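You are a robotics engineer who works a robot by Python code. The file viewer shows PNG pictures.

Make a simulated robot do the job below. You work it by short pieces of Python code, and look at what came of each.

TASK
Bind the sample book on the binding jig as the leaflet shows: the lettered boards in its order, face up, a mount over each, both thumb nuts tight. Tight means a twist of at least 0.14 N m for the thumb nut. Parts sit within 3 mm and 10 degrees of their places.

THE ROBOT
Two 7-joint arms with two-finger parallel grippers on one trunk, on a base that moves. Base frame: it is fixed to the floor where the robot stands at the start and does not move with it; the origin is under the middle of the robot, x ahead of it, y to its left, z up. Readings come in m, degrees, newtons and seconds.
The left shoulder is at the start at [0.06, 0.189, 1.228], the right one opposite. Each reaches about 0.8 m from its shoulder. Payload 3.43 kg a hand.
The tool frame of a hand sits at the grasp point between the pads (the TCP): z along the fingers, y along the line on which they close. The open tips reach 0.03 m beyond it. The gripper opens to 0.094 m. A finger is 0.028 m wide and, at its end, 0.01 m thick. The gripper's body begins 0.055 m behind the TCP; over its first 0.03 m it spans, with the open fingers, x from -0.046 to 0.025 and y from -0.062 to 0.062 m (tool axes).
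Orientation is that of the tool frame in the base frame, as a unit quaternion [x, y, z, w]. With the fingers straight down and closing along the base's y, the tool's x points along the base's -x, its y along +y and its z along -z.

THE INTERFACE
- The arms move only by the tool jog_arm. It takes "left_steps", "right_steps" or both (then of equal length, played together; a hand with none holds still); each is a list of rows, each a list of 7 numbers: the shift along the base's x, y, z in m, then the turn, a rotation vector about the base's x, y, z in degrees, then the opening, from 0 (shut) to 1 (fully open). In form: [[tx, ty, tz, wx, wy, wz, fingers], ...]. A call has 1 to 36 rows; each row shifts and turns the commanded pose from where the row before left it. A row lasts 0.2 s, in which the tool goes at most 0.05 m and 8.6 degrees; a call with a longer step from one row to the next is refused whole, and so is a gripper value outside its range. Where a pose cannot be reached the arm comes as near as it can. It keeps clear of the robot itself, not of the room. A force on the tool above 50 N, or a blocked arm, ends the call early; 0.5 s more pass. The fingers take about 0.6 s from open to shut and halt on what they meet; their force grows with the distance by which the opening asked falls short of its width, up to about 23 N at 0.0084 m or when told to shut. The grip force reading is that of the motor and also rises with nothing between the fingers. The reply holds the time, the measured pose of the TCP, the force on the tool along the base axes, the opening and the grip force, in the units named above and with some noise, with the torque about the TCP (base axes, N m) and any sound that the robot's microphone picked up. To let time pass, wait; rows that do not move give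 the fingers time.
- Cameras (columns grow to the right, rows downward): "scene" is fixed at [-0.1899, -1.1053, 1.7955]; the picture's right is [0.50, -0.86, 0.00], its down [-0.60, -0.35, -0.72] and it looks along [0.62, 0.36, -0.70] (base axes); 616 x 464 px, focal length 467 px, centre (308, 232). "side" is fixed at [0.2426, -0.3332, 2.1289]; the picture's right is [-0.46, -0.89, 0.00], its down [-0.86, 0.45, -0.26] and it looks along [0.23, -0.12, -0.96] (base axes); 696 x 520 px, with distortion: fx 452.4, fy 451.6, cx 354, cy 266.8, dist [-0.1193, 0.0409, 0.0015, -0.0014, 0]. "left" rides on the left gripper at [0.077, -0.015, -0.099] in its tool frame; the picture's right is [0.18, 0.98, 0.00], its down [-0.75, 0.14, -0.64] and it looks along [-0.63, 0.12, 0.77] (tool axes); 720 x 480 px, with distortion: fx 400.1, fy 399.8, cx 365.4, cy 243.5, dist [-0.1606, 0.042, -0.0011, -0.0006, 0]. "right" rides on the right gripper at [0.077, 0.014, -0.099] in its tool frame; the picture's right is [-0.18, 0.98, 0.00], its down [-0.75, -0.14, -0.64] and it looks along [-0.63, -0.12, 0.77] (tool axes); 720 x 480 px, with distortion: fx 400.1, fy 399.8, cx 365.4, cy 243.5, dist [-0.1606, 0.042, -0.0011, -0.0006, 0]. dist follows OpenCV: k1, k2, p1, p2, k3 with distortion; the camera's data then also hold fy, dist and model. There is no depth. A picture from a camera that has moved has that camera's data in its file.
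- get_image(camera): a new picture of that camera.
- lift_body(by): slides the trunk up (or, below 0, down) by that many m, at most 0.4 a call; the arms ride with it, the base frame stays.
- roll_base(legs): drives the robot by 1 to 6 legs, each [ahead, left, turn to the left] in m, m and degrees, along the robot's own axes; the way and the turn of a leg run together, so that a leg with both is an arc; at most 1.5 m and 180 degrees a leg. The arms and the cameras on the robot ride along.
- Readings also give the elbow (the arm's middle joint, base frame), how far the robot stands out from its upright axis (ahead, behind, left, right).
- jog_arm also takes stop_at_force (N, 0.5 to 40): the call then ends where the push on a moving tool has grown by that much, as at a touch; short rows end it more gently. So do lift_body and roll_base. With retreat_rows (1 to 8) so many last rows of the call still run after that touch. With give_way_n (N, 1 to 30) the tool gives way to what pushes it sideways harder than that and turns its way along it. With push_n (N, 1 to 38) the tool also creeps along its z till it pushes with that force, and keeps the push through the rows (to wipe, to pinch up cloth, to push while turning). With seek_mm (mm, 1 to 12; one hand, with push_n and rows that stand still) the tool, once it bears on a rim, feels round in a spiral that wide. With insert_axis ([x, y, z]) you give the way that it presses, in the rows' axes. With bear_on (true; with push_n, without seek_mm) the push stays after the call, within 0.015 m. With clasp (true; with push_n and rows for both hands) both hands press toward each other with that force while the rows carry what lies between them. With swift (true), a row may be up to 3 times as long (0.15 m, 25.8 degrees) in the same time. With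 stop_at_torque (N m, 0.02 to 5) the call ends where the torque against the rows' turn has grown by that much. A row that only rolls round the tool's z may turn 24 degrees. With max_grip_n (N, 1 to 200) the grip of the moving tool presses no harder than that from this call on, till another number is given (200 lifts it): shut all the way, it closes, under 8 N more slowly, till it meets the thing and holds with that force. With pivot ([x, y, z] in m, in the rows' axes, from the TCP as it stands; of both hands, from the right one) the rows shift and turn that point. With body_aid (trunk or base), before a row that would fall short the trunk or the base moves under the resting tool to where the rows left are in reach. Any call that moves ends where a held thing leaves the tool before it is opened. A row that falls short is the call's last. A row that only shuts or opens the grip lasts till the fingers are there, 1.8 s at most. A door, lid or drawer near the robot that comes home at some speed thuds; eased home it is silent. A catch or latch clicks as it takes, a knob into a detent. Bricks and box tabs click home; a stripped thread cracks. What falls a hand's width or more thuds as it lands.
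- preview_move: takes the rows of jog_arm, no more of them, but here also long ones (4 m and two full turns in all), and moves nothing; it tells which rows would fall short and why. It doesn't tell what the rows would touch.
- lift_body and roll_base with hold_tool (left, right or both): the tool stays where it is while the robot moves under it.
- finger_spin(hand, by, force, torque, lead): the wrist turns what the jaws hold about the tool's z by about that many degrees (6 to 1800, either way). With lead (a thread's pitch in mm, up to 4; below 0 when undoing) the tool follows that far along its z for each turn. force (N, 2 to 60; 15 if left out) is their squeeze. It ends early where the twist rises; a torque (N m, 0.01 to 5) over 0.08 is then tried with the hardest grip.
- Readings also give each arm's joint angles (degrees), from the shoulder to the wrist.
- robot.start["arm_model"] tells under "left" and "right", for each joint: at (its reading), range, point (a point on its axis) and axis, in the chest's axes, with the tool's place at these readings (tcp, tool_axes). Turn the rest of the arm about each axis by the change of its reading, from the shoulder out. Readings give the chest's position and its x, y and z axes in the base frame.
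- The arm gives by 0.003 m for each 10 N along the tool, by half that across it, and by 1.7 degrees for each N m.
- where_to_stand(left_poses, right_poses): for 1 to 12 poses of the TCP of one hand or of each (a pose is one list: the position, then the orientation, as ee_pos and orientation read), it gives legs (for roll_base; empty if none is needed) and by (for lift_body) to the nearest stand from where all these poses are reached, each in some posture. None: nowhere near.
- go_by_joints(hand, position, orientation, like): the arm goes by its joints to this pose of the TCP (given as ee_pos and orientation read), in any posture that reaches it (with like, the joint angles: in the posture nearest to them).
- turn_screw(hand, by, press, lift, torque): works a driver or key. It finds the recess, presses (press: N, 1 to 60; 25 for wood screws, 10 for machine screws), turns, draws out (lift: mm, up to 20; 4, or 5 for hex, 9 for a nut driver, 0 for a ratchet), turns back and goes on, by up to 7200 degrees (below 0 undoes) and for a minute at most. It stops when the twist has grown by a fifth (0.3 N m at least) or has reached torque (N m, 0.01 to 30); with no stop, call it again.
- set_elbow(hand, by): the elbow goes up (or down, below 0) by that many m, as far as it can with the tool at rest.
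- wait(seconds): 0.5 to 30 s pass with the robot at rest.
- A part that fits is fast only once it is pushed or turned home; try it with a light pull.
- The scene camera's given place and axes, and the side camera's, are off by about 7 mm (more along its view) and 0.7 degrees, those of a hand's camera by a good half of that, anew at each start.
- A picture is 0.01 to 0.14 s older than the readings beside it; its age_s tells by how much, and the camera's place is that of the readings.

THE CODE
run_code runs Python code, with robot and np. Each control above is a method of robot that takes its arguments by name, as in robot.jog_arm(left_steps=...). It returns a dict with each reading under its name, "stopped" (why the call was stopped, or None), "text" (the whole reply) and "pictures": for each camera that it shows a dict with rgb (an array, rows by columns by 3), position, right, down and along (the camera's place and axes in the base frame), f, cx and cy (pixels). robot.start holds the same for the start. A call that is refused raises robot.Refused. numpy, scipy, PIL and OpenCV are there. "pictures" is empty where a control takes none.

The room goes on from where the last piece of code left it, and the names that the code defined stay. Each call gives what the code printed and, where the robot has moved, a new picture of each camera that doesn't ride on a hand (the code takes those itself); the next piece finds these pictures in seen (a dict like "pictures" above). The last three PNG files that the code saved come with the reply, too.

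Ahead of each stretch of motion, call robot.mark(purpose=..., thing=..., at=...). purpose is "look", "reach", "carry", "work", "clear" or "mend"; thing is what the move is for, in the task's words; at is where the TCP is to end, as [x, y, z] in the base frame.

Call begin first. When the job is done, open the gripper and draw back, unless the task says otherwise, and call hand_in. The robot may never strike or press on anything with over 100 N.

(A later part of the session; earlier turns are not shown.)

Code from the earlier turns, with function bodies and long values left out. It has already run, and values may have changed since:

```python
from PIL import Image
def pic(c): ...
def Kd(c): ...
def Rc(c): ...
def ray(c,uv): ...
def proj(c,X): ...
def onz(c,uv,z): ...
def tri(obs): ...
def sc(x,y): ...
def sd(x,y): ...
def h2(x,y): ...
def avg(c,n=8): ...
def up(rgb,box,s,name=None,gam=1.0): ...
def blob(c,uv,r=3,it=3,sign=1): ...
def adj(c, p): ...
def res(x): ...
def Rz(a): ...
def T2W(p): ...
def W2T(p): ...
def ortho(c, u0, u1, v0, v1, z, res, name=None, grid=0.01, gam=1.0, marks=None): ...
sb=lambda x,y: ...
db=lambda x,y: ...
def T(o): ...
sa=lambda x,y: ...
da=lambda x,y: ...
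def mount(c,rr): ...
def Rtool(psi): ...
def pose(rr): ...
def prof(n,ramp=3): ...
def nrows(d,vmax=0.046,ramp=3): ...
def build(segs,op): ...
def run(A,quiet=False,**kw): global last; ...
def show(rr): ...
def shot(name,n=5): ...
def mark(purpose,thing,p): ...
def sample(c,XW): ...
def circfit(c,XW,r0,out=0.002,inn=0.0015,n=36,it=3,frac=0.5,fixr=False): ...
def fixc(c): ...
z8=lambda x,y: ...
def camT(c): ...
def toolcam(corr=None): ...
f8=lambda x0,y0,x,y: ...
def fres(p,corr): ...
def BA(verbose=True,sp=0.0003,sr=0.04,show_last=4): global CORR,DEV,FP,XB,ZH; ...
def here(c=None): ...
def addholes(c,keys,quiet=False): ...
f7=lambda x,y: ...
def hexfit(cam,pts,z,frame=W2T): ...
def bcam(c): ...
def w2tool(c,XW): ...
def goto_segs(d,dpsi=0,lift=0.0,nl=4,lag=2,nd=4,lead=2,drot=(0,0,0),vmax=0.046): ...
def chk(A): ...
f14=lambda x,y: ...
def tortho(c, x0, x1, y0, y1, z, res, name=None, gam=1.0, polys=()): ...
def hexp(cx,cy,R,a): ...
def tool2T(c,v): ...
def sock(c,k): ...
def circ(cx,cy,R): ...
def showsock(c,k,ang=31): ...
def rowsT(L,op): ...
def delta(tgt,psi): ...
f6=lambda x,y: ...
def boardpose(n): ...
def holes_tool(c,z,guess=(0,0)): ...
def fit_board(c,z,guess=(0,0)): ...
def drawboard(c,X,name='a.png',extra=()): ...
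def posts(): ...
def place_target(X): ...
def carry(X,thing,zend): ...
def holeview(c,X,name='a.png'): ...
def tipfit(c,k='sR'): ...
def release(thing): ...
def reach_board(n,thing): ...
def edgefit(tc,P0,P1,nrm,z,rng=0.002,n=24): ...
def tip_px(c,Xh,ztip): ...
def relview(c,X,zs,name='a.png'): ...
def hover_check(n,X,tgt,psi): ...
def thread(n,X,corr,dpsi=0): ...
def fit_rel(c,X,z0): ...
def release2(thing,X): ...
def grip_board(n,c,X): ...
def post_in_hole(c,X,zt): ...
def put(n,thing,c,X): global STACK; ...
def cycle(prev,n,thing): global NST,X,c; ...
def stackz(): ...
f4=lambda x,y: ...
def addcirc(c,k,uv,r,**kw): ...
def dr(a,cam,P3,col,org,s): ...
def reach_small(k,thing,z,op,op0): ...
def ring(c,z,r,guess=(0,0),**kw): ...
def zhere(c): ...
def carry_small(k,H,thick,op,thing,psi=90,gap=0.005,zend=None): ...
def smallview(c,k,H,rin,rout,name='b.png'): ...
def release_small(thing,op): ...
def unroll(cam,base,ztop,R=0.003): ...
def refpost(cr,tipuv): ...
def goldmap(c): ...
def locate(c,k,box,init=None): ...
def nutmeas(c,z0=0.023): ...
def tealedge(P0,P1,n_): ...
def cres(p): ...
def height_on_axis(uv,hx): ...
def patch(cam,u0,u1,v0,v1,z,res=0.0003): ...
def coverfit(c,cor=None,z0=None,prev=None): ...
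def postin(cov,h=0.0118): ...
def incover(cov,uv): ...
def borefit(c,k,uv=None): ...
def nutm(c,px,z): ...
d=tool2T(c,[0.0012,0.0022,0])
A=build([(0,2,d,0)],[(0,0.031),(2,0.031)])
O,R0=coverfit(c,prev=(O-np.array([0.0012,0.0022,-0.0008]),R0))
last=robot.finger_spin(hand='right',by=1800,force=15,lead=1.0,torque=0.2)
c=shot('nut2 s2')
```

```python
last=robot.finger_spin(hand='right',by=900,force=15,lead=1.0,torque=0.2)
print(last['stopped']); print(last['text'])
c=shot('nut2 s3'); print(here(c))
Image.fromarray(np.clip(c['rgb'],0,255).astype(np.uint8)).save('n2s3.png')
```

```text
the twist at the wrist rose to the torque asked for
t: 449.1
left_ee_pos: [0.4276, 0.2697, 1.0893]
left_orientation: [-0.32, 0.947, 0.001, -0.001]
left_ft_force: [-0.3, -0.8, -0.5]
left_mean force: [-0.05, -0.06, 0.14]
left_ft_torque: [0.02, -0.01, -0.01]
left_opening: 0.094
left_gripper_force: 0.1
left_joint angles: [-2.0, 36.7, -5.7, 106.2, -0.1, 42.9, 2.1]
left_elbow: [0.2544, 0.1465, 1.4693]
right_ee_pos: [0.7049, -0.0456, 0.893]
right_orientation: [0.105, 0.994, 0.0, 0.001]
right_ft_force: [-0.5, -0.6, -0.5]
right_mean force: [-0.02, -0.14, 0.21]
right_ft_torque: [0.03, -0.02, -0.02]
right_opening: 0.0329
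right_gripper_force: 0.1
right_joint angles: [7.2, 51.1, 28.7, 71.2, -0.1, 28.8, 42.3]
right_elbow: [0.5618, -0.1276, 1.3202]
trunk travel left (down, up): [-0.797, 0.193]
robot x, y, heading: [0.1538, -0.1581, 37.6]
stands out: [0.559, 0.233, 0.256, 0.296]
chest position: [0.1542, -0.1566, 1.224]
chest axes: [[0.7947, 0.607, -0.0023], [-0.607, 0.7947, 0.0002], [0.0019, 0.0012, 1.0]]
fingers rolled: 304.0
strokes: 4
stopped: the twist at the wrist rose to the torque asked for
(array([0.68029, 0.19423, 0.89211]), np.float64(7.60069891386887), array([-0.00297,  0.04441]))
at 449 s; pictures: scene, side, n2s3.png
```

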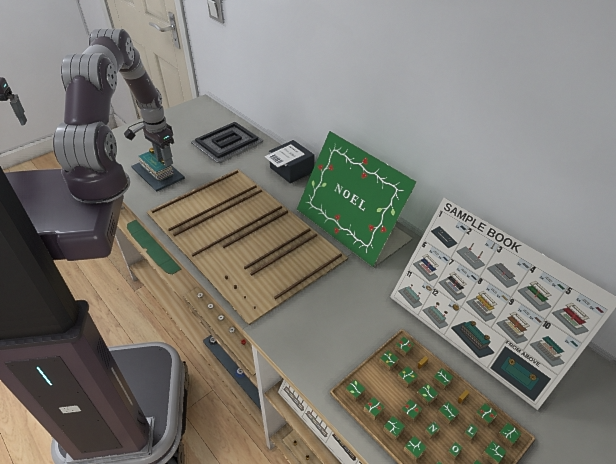

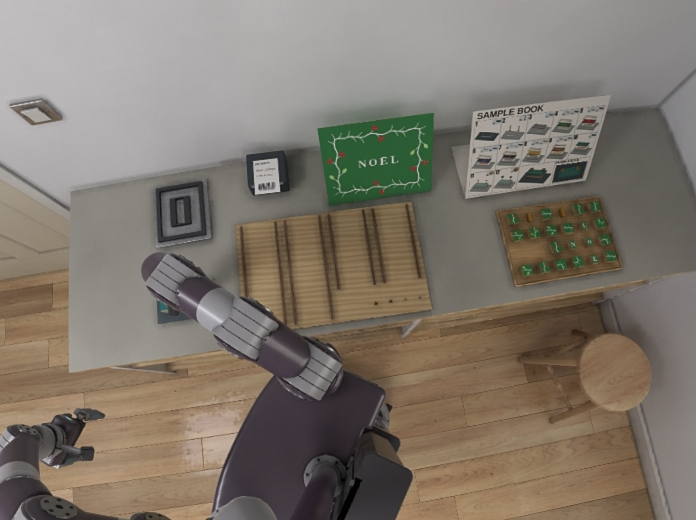

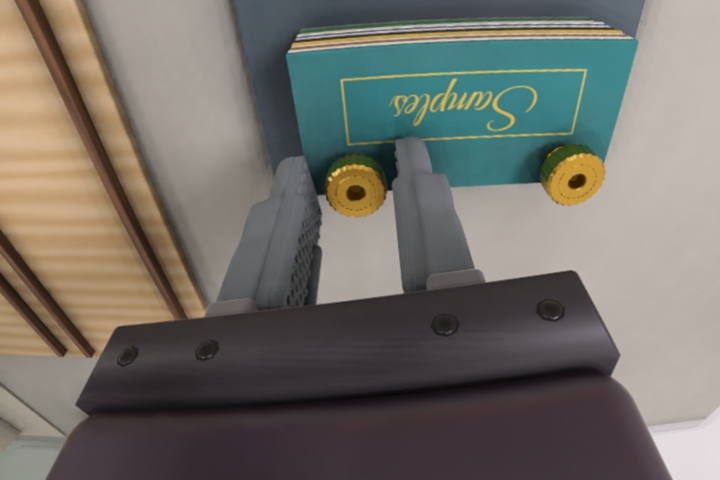

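```python
cor=np.array([[287,52],[638,40]],float)
O,R0=coverfit(c,cor,0.037); print(O)
for z in (0.019,0.020,0.021,0.022):
    a=nutm(c,(355,192),z); b=nutm(c,(577,181),z)
    print(z,'R',a[2]*1000,np.round(((np.r_[a[2][:2],z]-O)@R0)*1000,1),'L',b[2]*1000,np.round(((np.r_[b[2][:2],z]-O)@R0)*1000,1))
up(c['rgb'],(270,0,660,240),3,'a.png',0.8)
```

```text
cover tilt [ 0.04 -0.08] err 0.067
[ 0.05068 -0.0153   0.03672]
0.019 R [1.54954 0.30859 7.26915] [ 20.9  47.1 -17.8] L [-7.51147 82.43207  7.24826] [103.6  47.  -17.9]
0.02 R [0.89518 0.18205 7.32723] [ 20.9  47.8 -16.8] L [-8.21366 82.94952  7.30603] [104.1  47.6 -16.9]
0.021 R [0.26004 0.0335  7.38336] [ 20.8  48.4 -15.8] L [-8.91057 83.47245  7.36686] [104.7  48.3 -15.9]
0.022 R [-0.35478 -0.1163   7.44699] [ 20.7  49.  -14.8] L [-9.60884 83.98385  7.41989] [105.3  48.9 -14.9]
at 449 s; pictures: a.png
```

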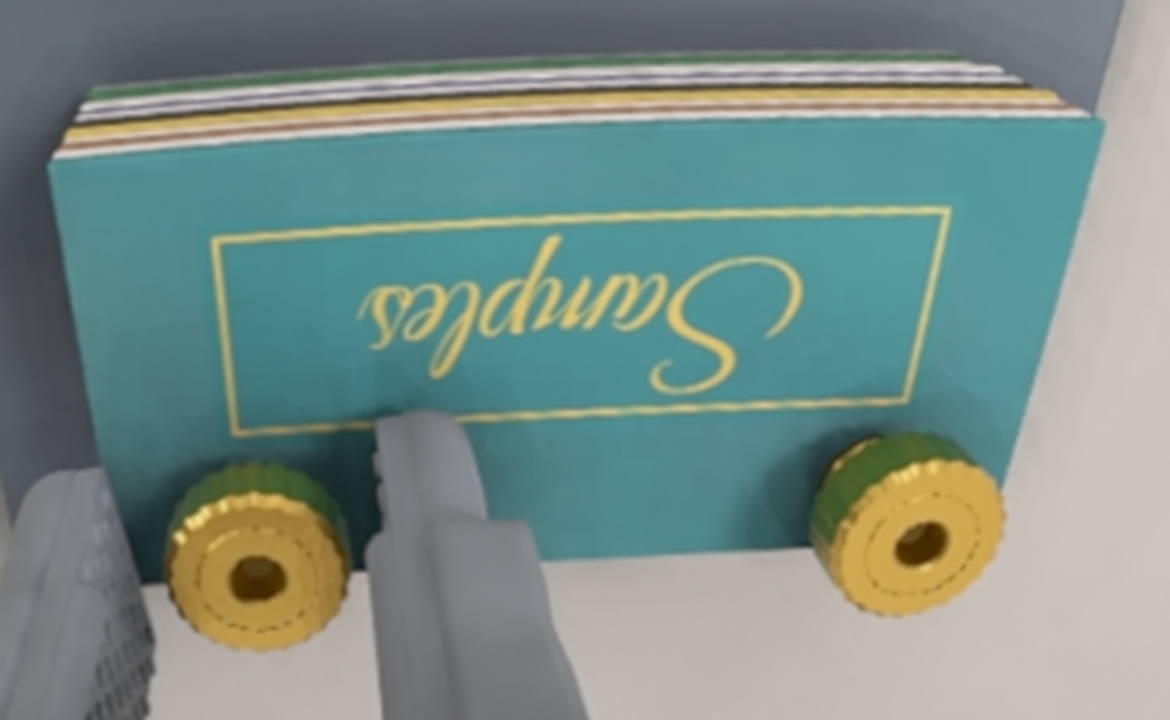

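```python
p=here(c)[0]
A=build([(0,10,np.array([0,0,0.12]),0),(3,9,np.array([-0.11,0.0,0.0]),0)],[(0,0.034),(2,0.036),(8,0.094),(11,0.094)])
print(np.round(np.cumsum(A[:,:3],0)*1000,1))
chk(A)
mark('clear','sample book',p+np.array([-0.11,0,0.12]))
rr=run(A)
c=shot('final')
Image.fromarray(np.clip(c['rgb'],0,255).astype(np.uint8)).save('fin.png')
```

```text
[[   0.     0.     2.7]
 [   0.     0.    12.9]
 [   0.     0.    28.1]
 [  -2.7    1.    44.1]
 [ -12.8    4.6   60. ]
 [ -28.    10.    75.9]
 [ -43.9   15.7   91.9]
 [ -59.7   21.4  107.1]
 [ -75.6   27.1  117.3]
 [ -90.7   32.5  120. ]
 [-100.8   36.1  120. ]
 [-103.6   37.1  120. ]]
t 451.8 stop None | p [ 570.41746  195.10438 1011.9    ] psi 7.53 tilt [0.45 0.11] | cmd [ 570.87706  197.42101 1011.4    ] 25.47 | F [ 0.9 -0.7 -0.3] op 0.0937 gf 0.0
    ["right joints allow a turn about the tool's z of: [110.0, -220.0]"]
at 452 s; pictures: scene, side, fin.png
```

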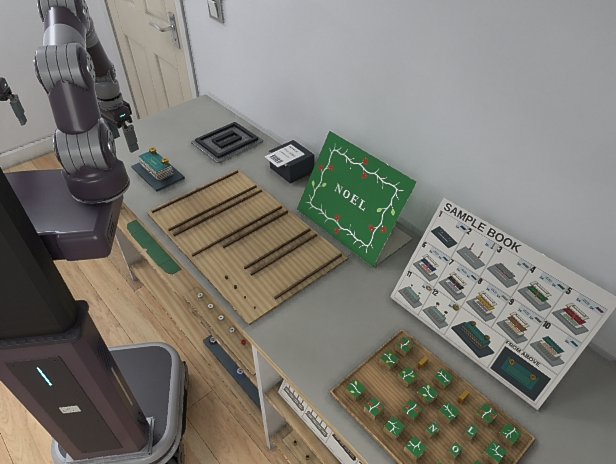

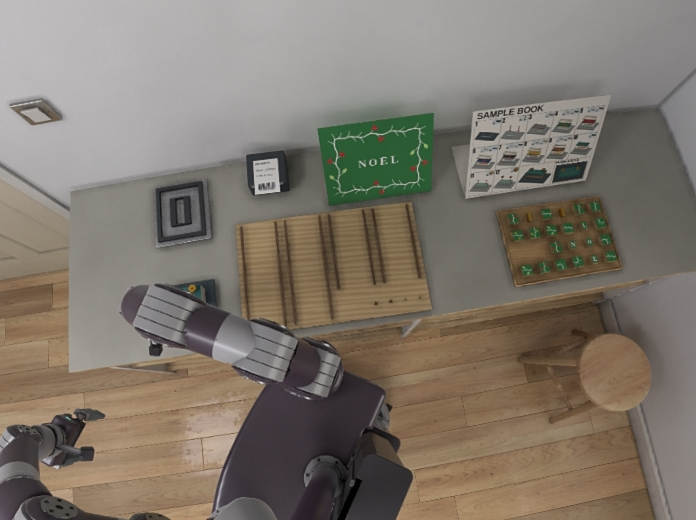

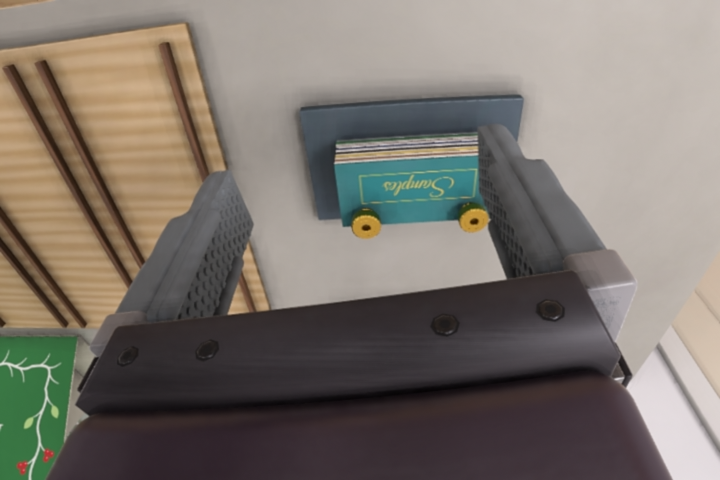

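```python
c=avg('right',10)
a=up(c['rgb'],(290,85,530,250),5,None,0.85); Image.fromarray(a[::-1,::-1].copy()).save('a.png')
s=avg('scene',10)
up(s['rgb'],(120,130,200,200),11,'b.png',0.8)
up(s['rgb'],(385,190,616,415),5,'c.png')
```

```text
at 452 s; pictures: a.png, b.png, c.png
```

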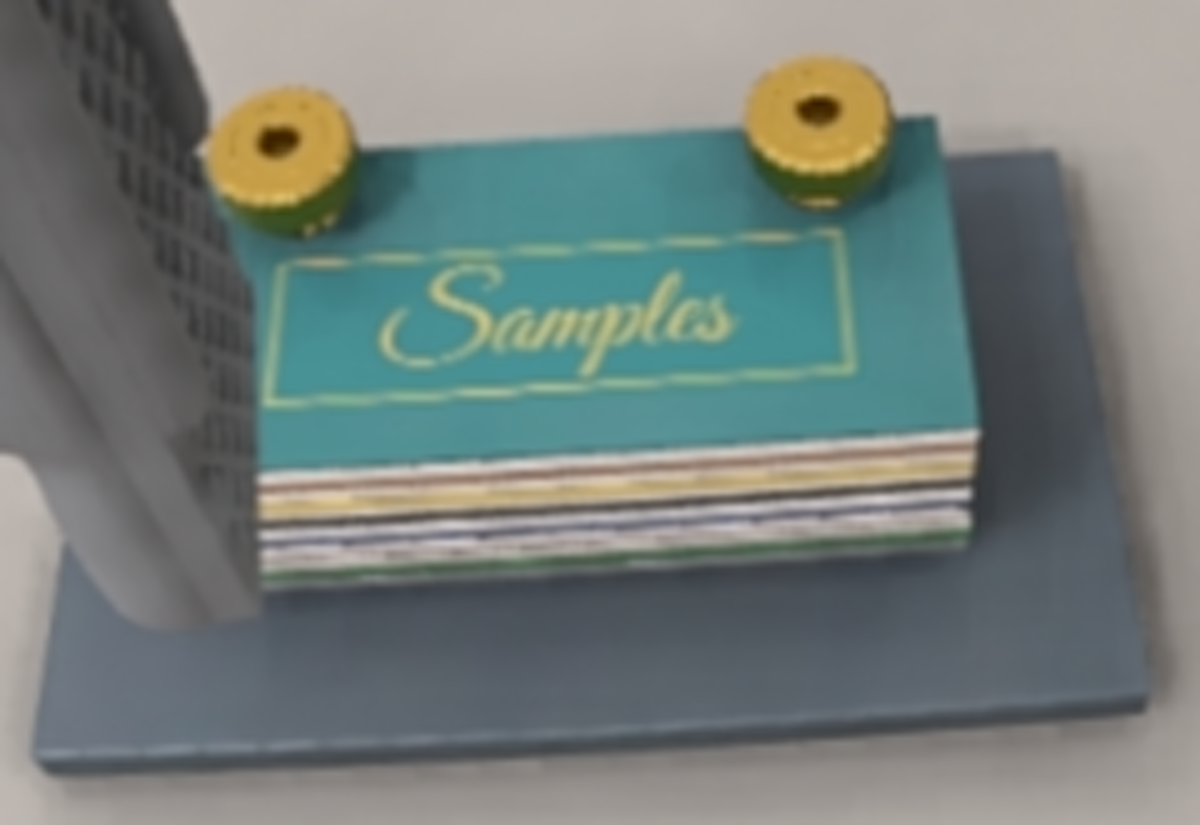

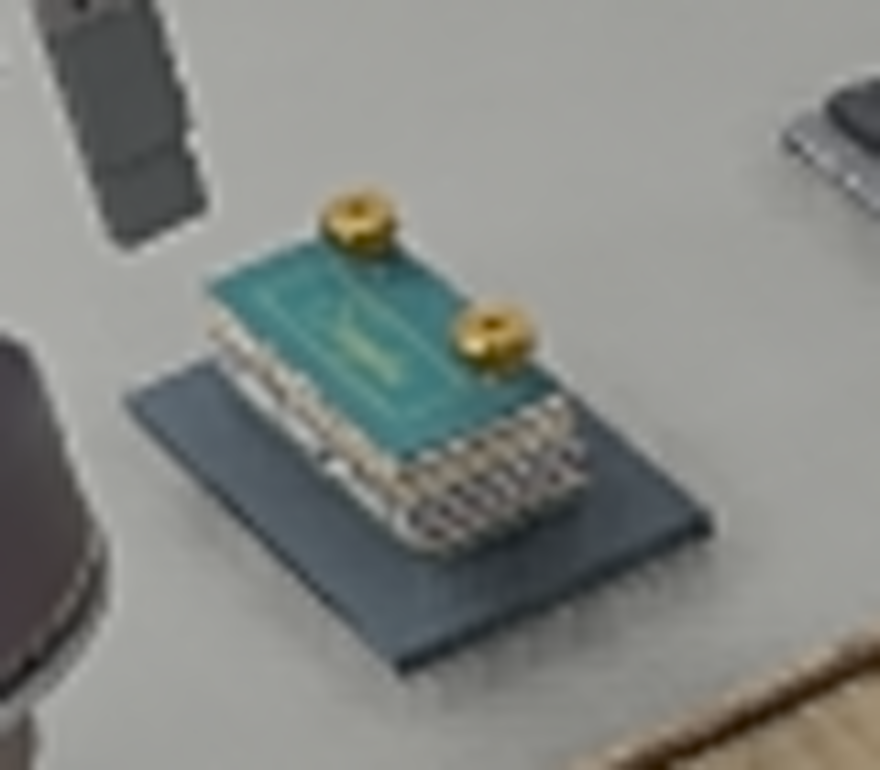

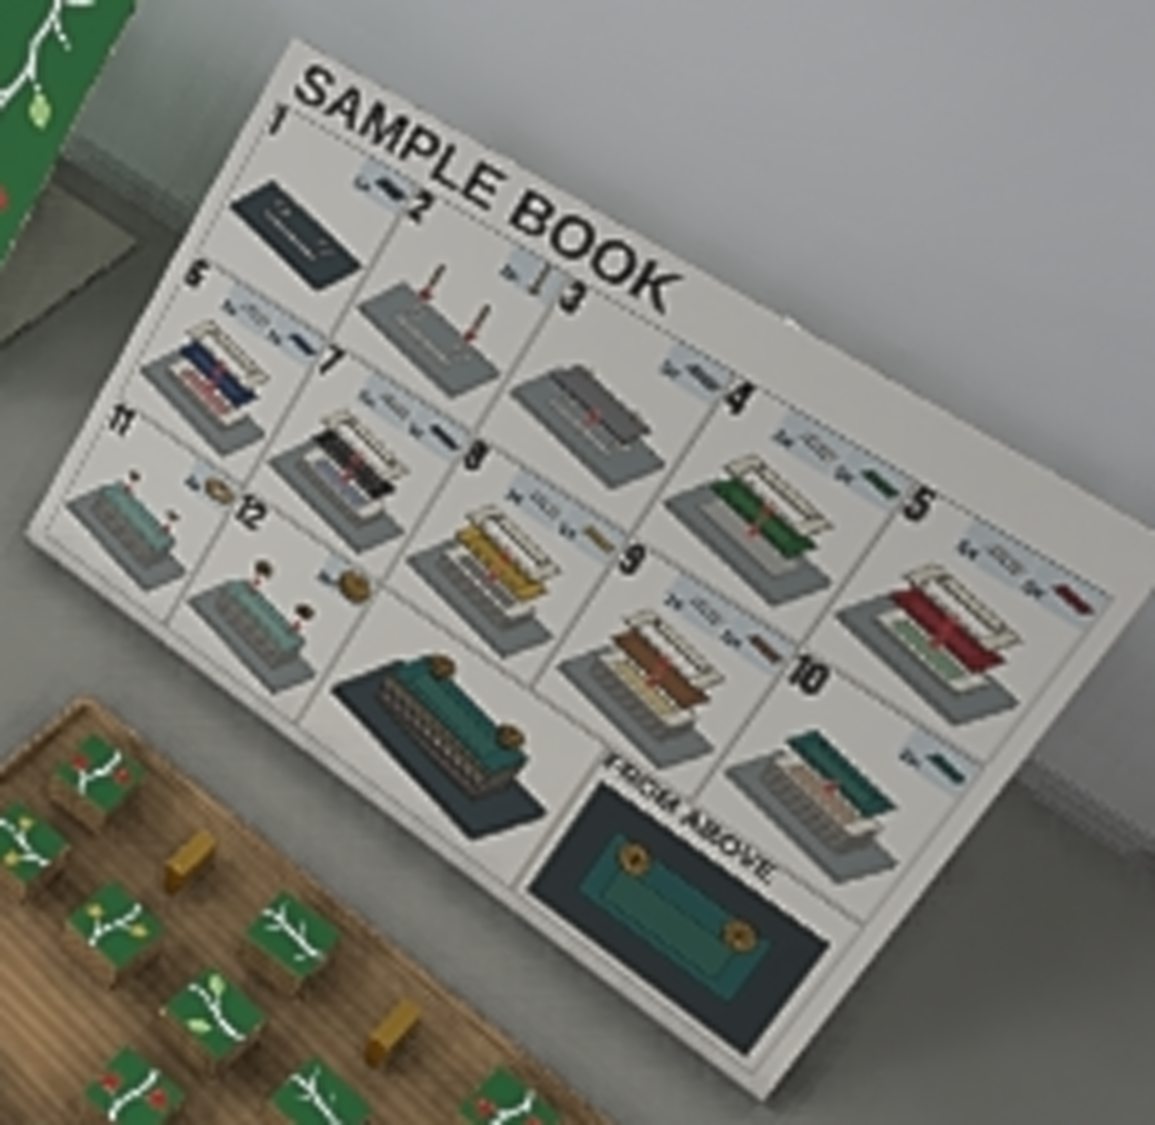

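Request:
hand_in()

```text
Handed in.
```

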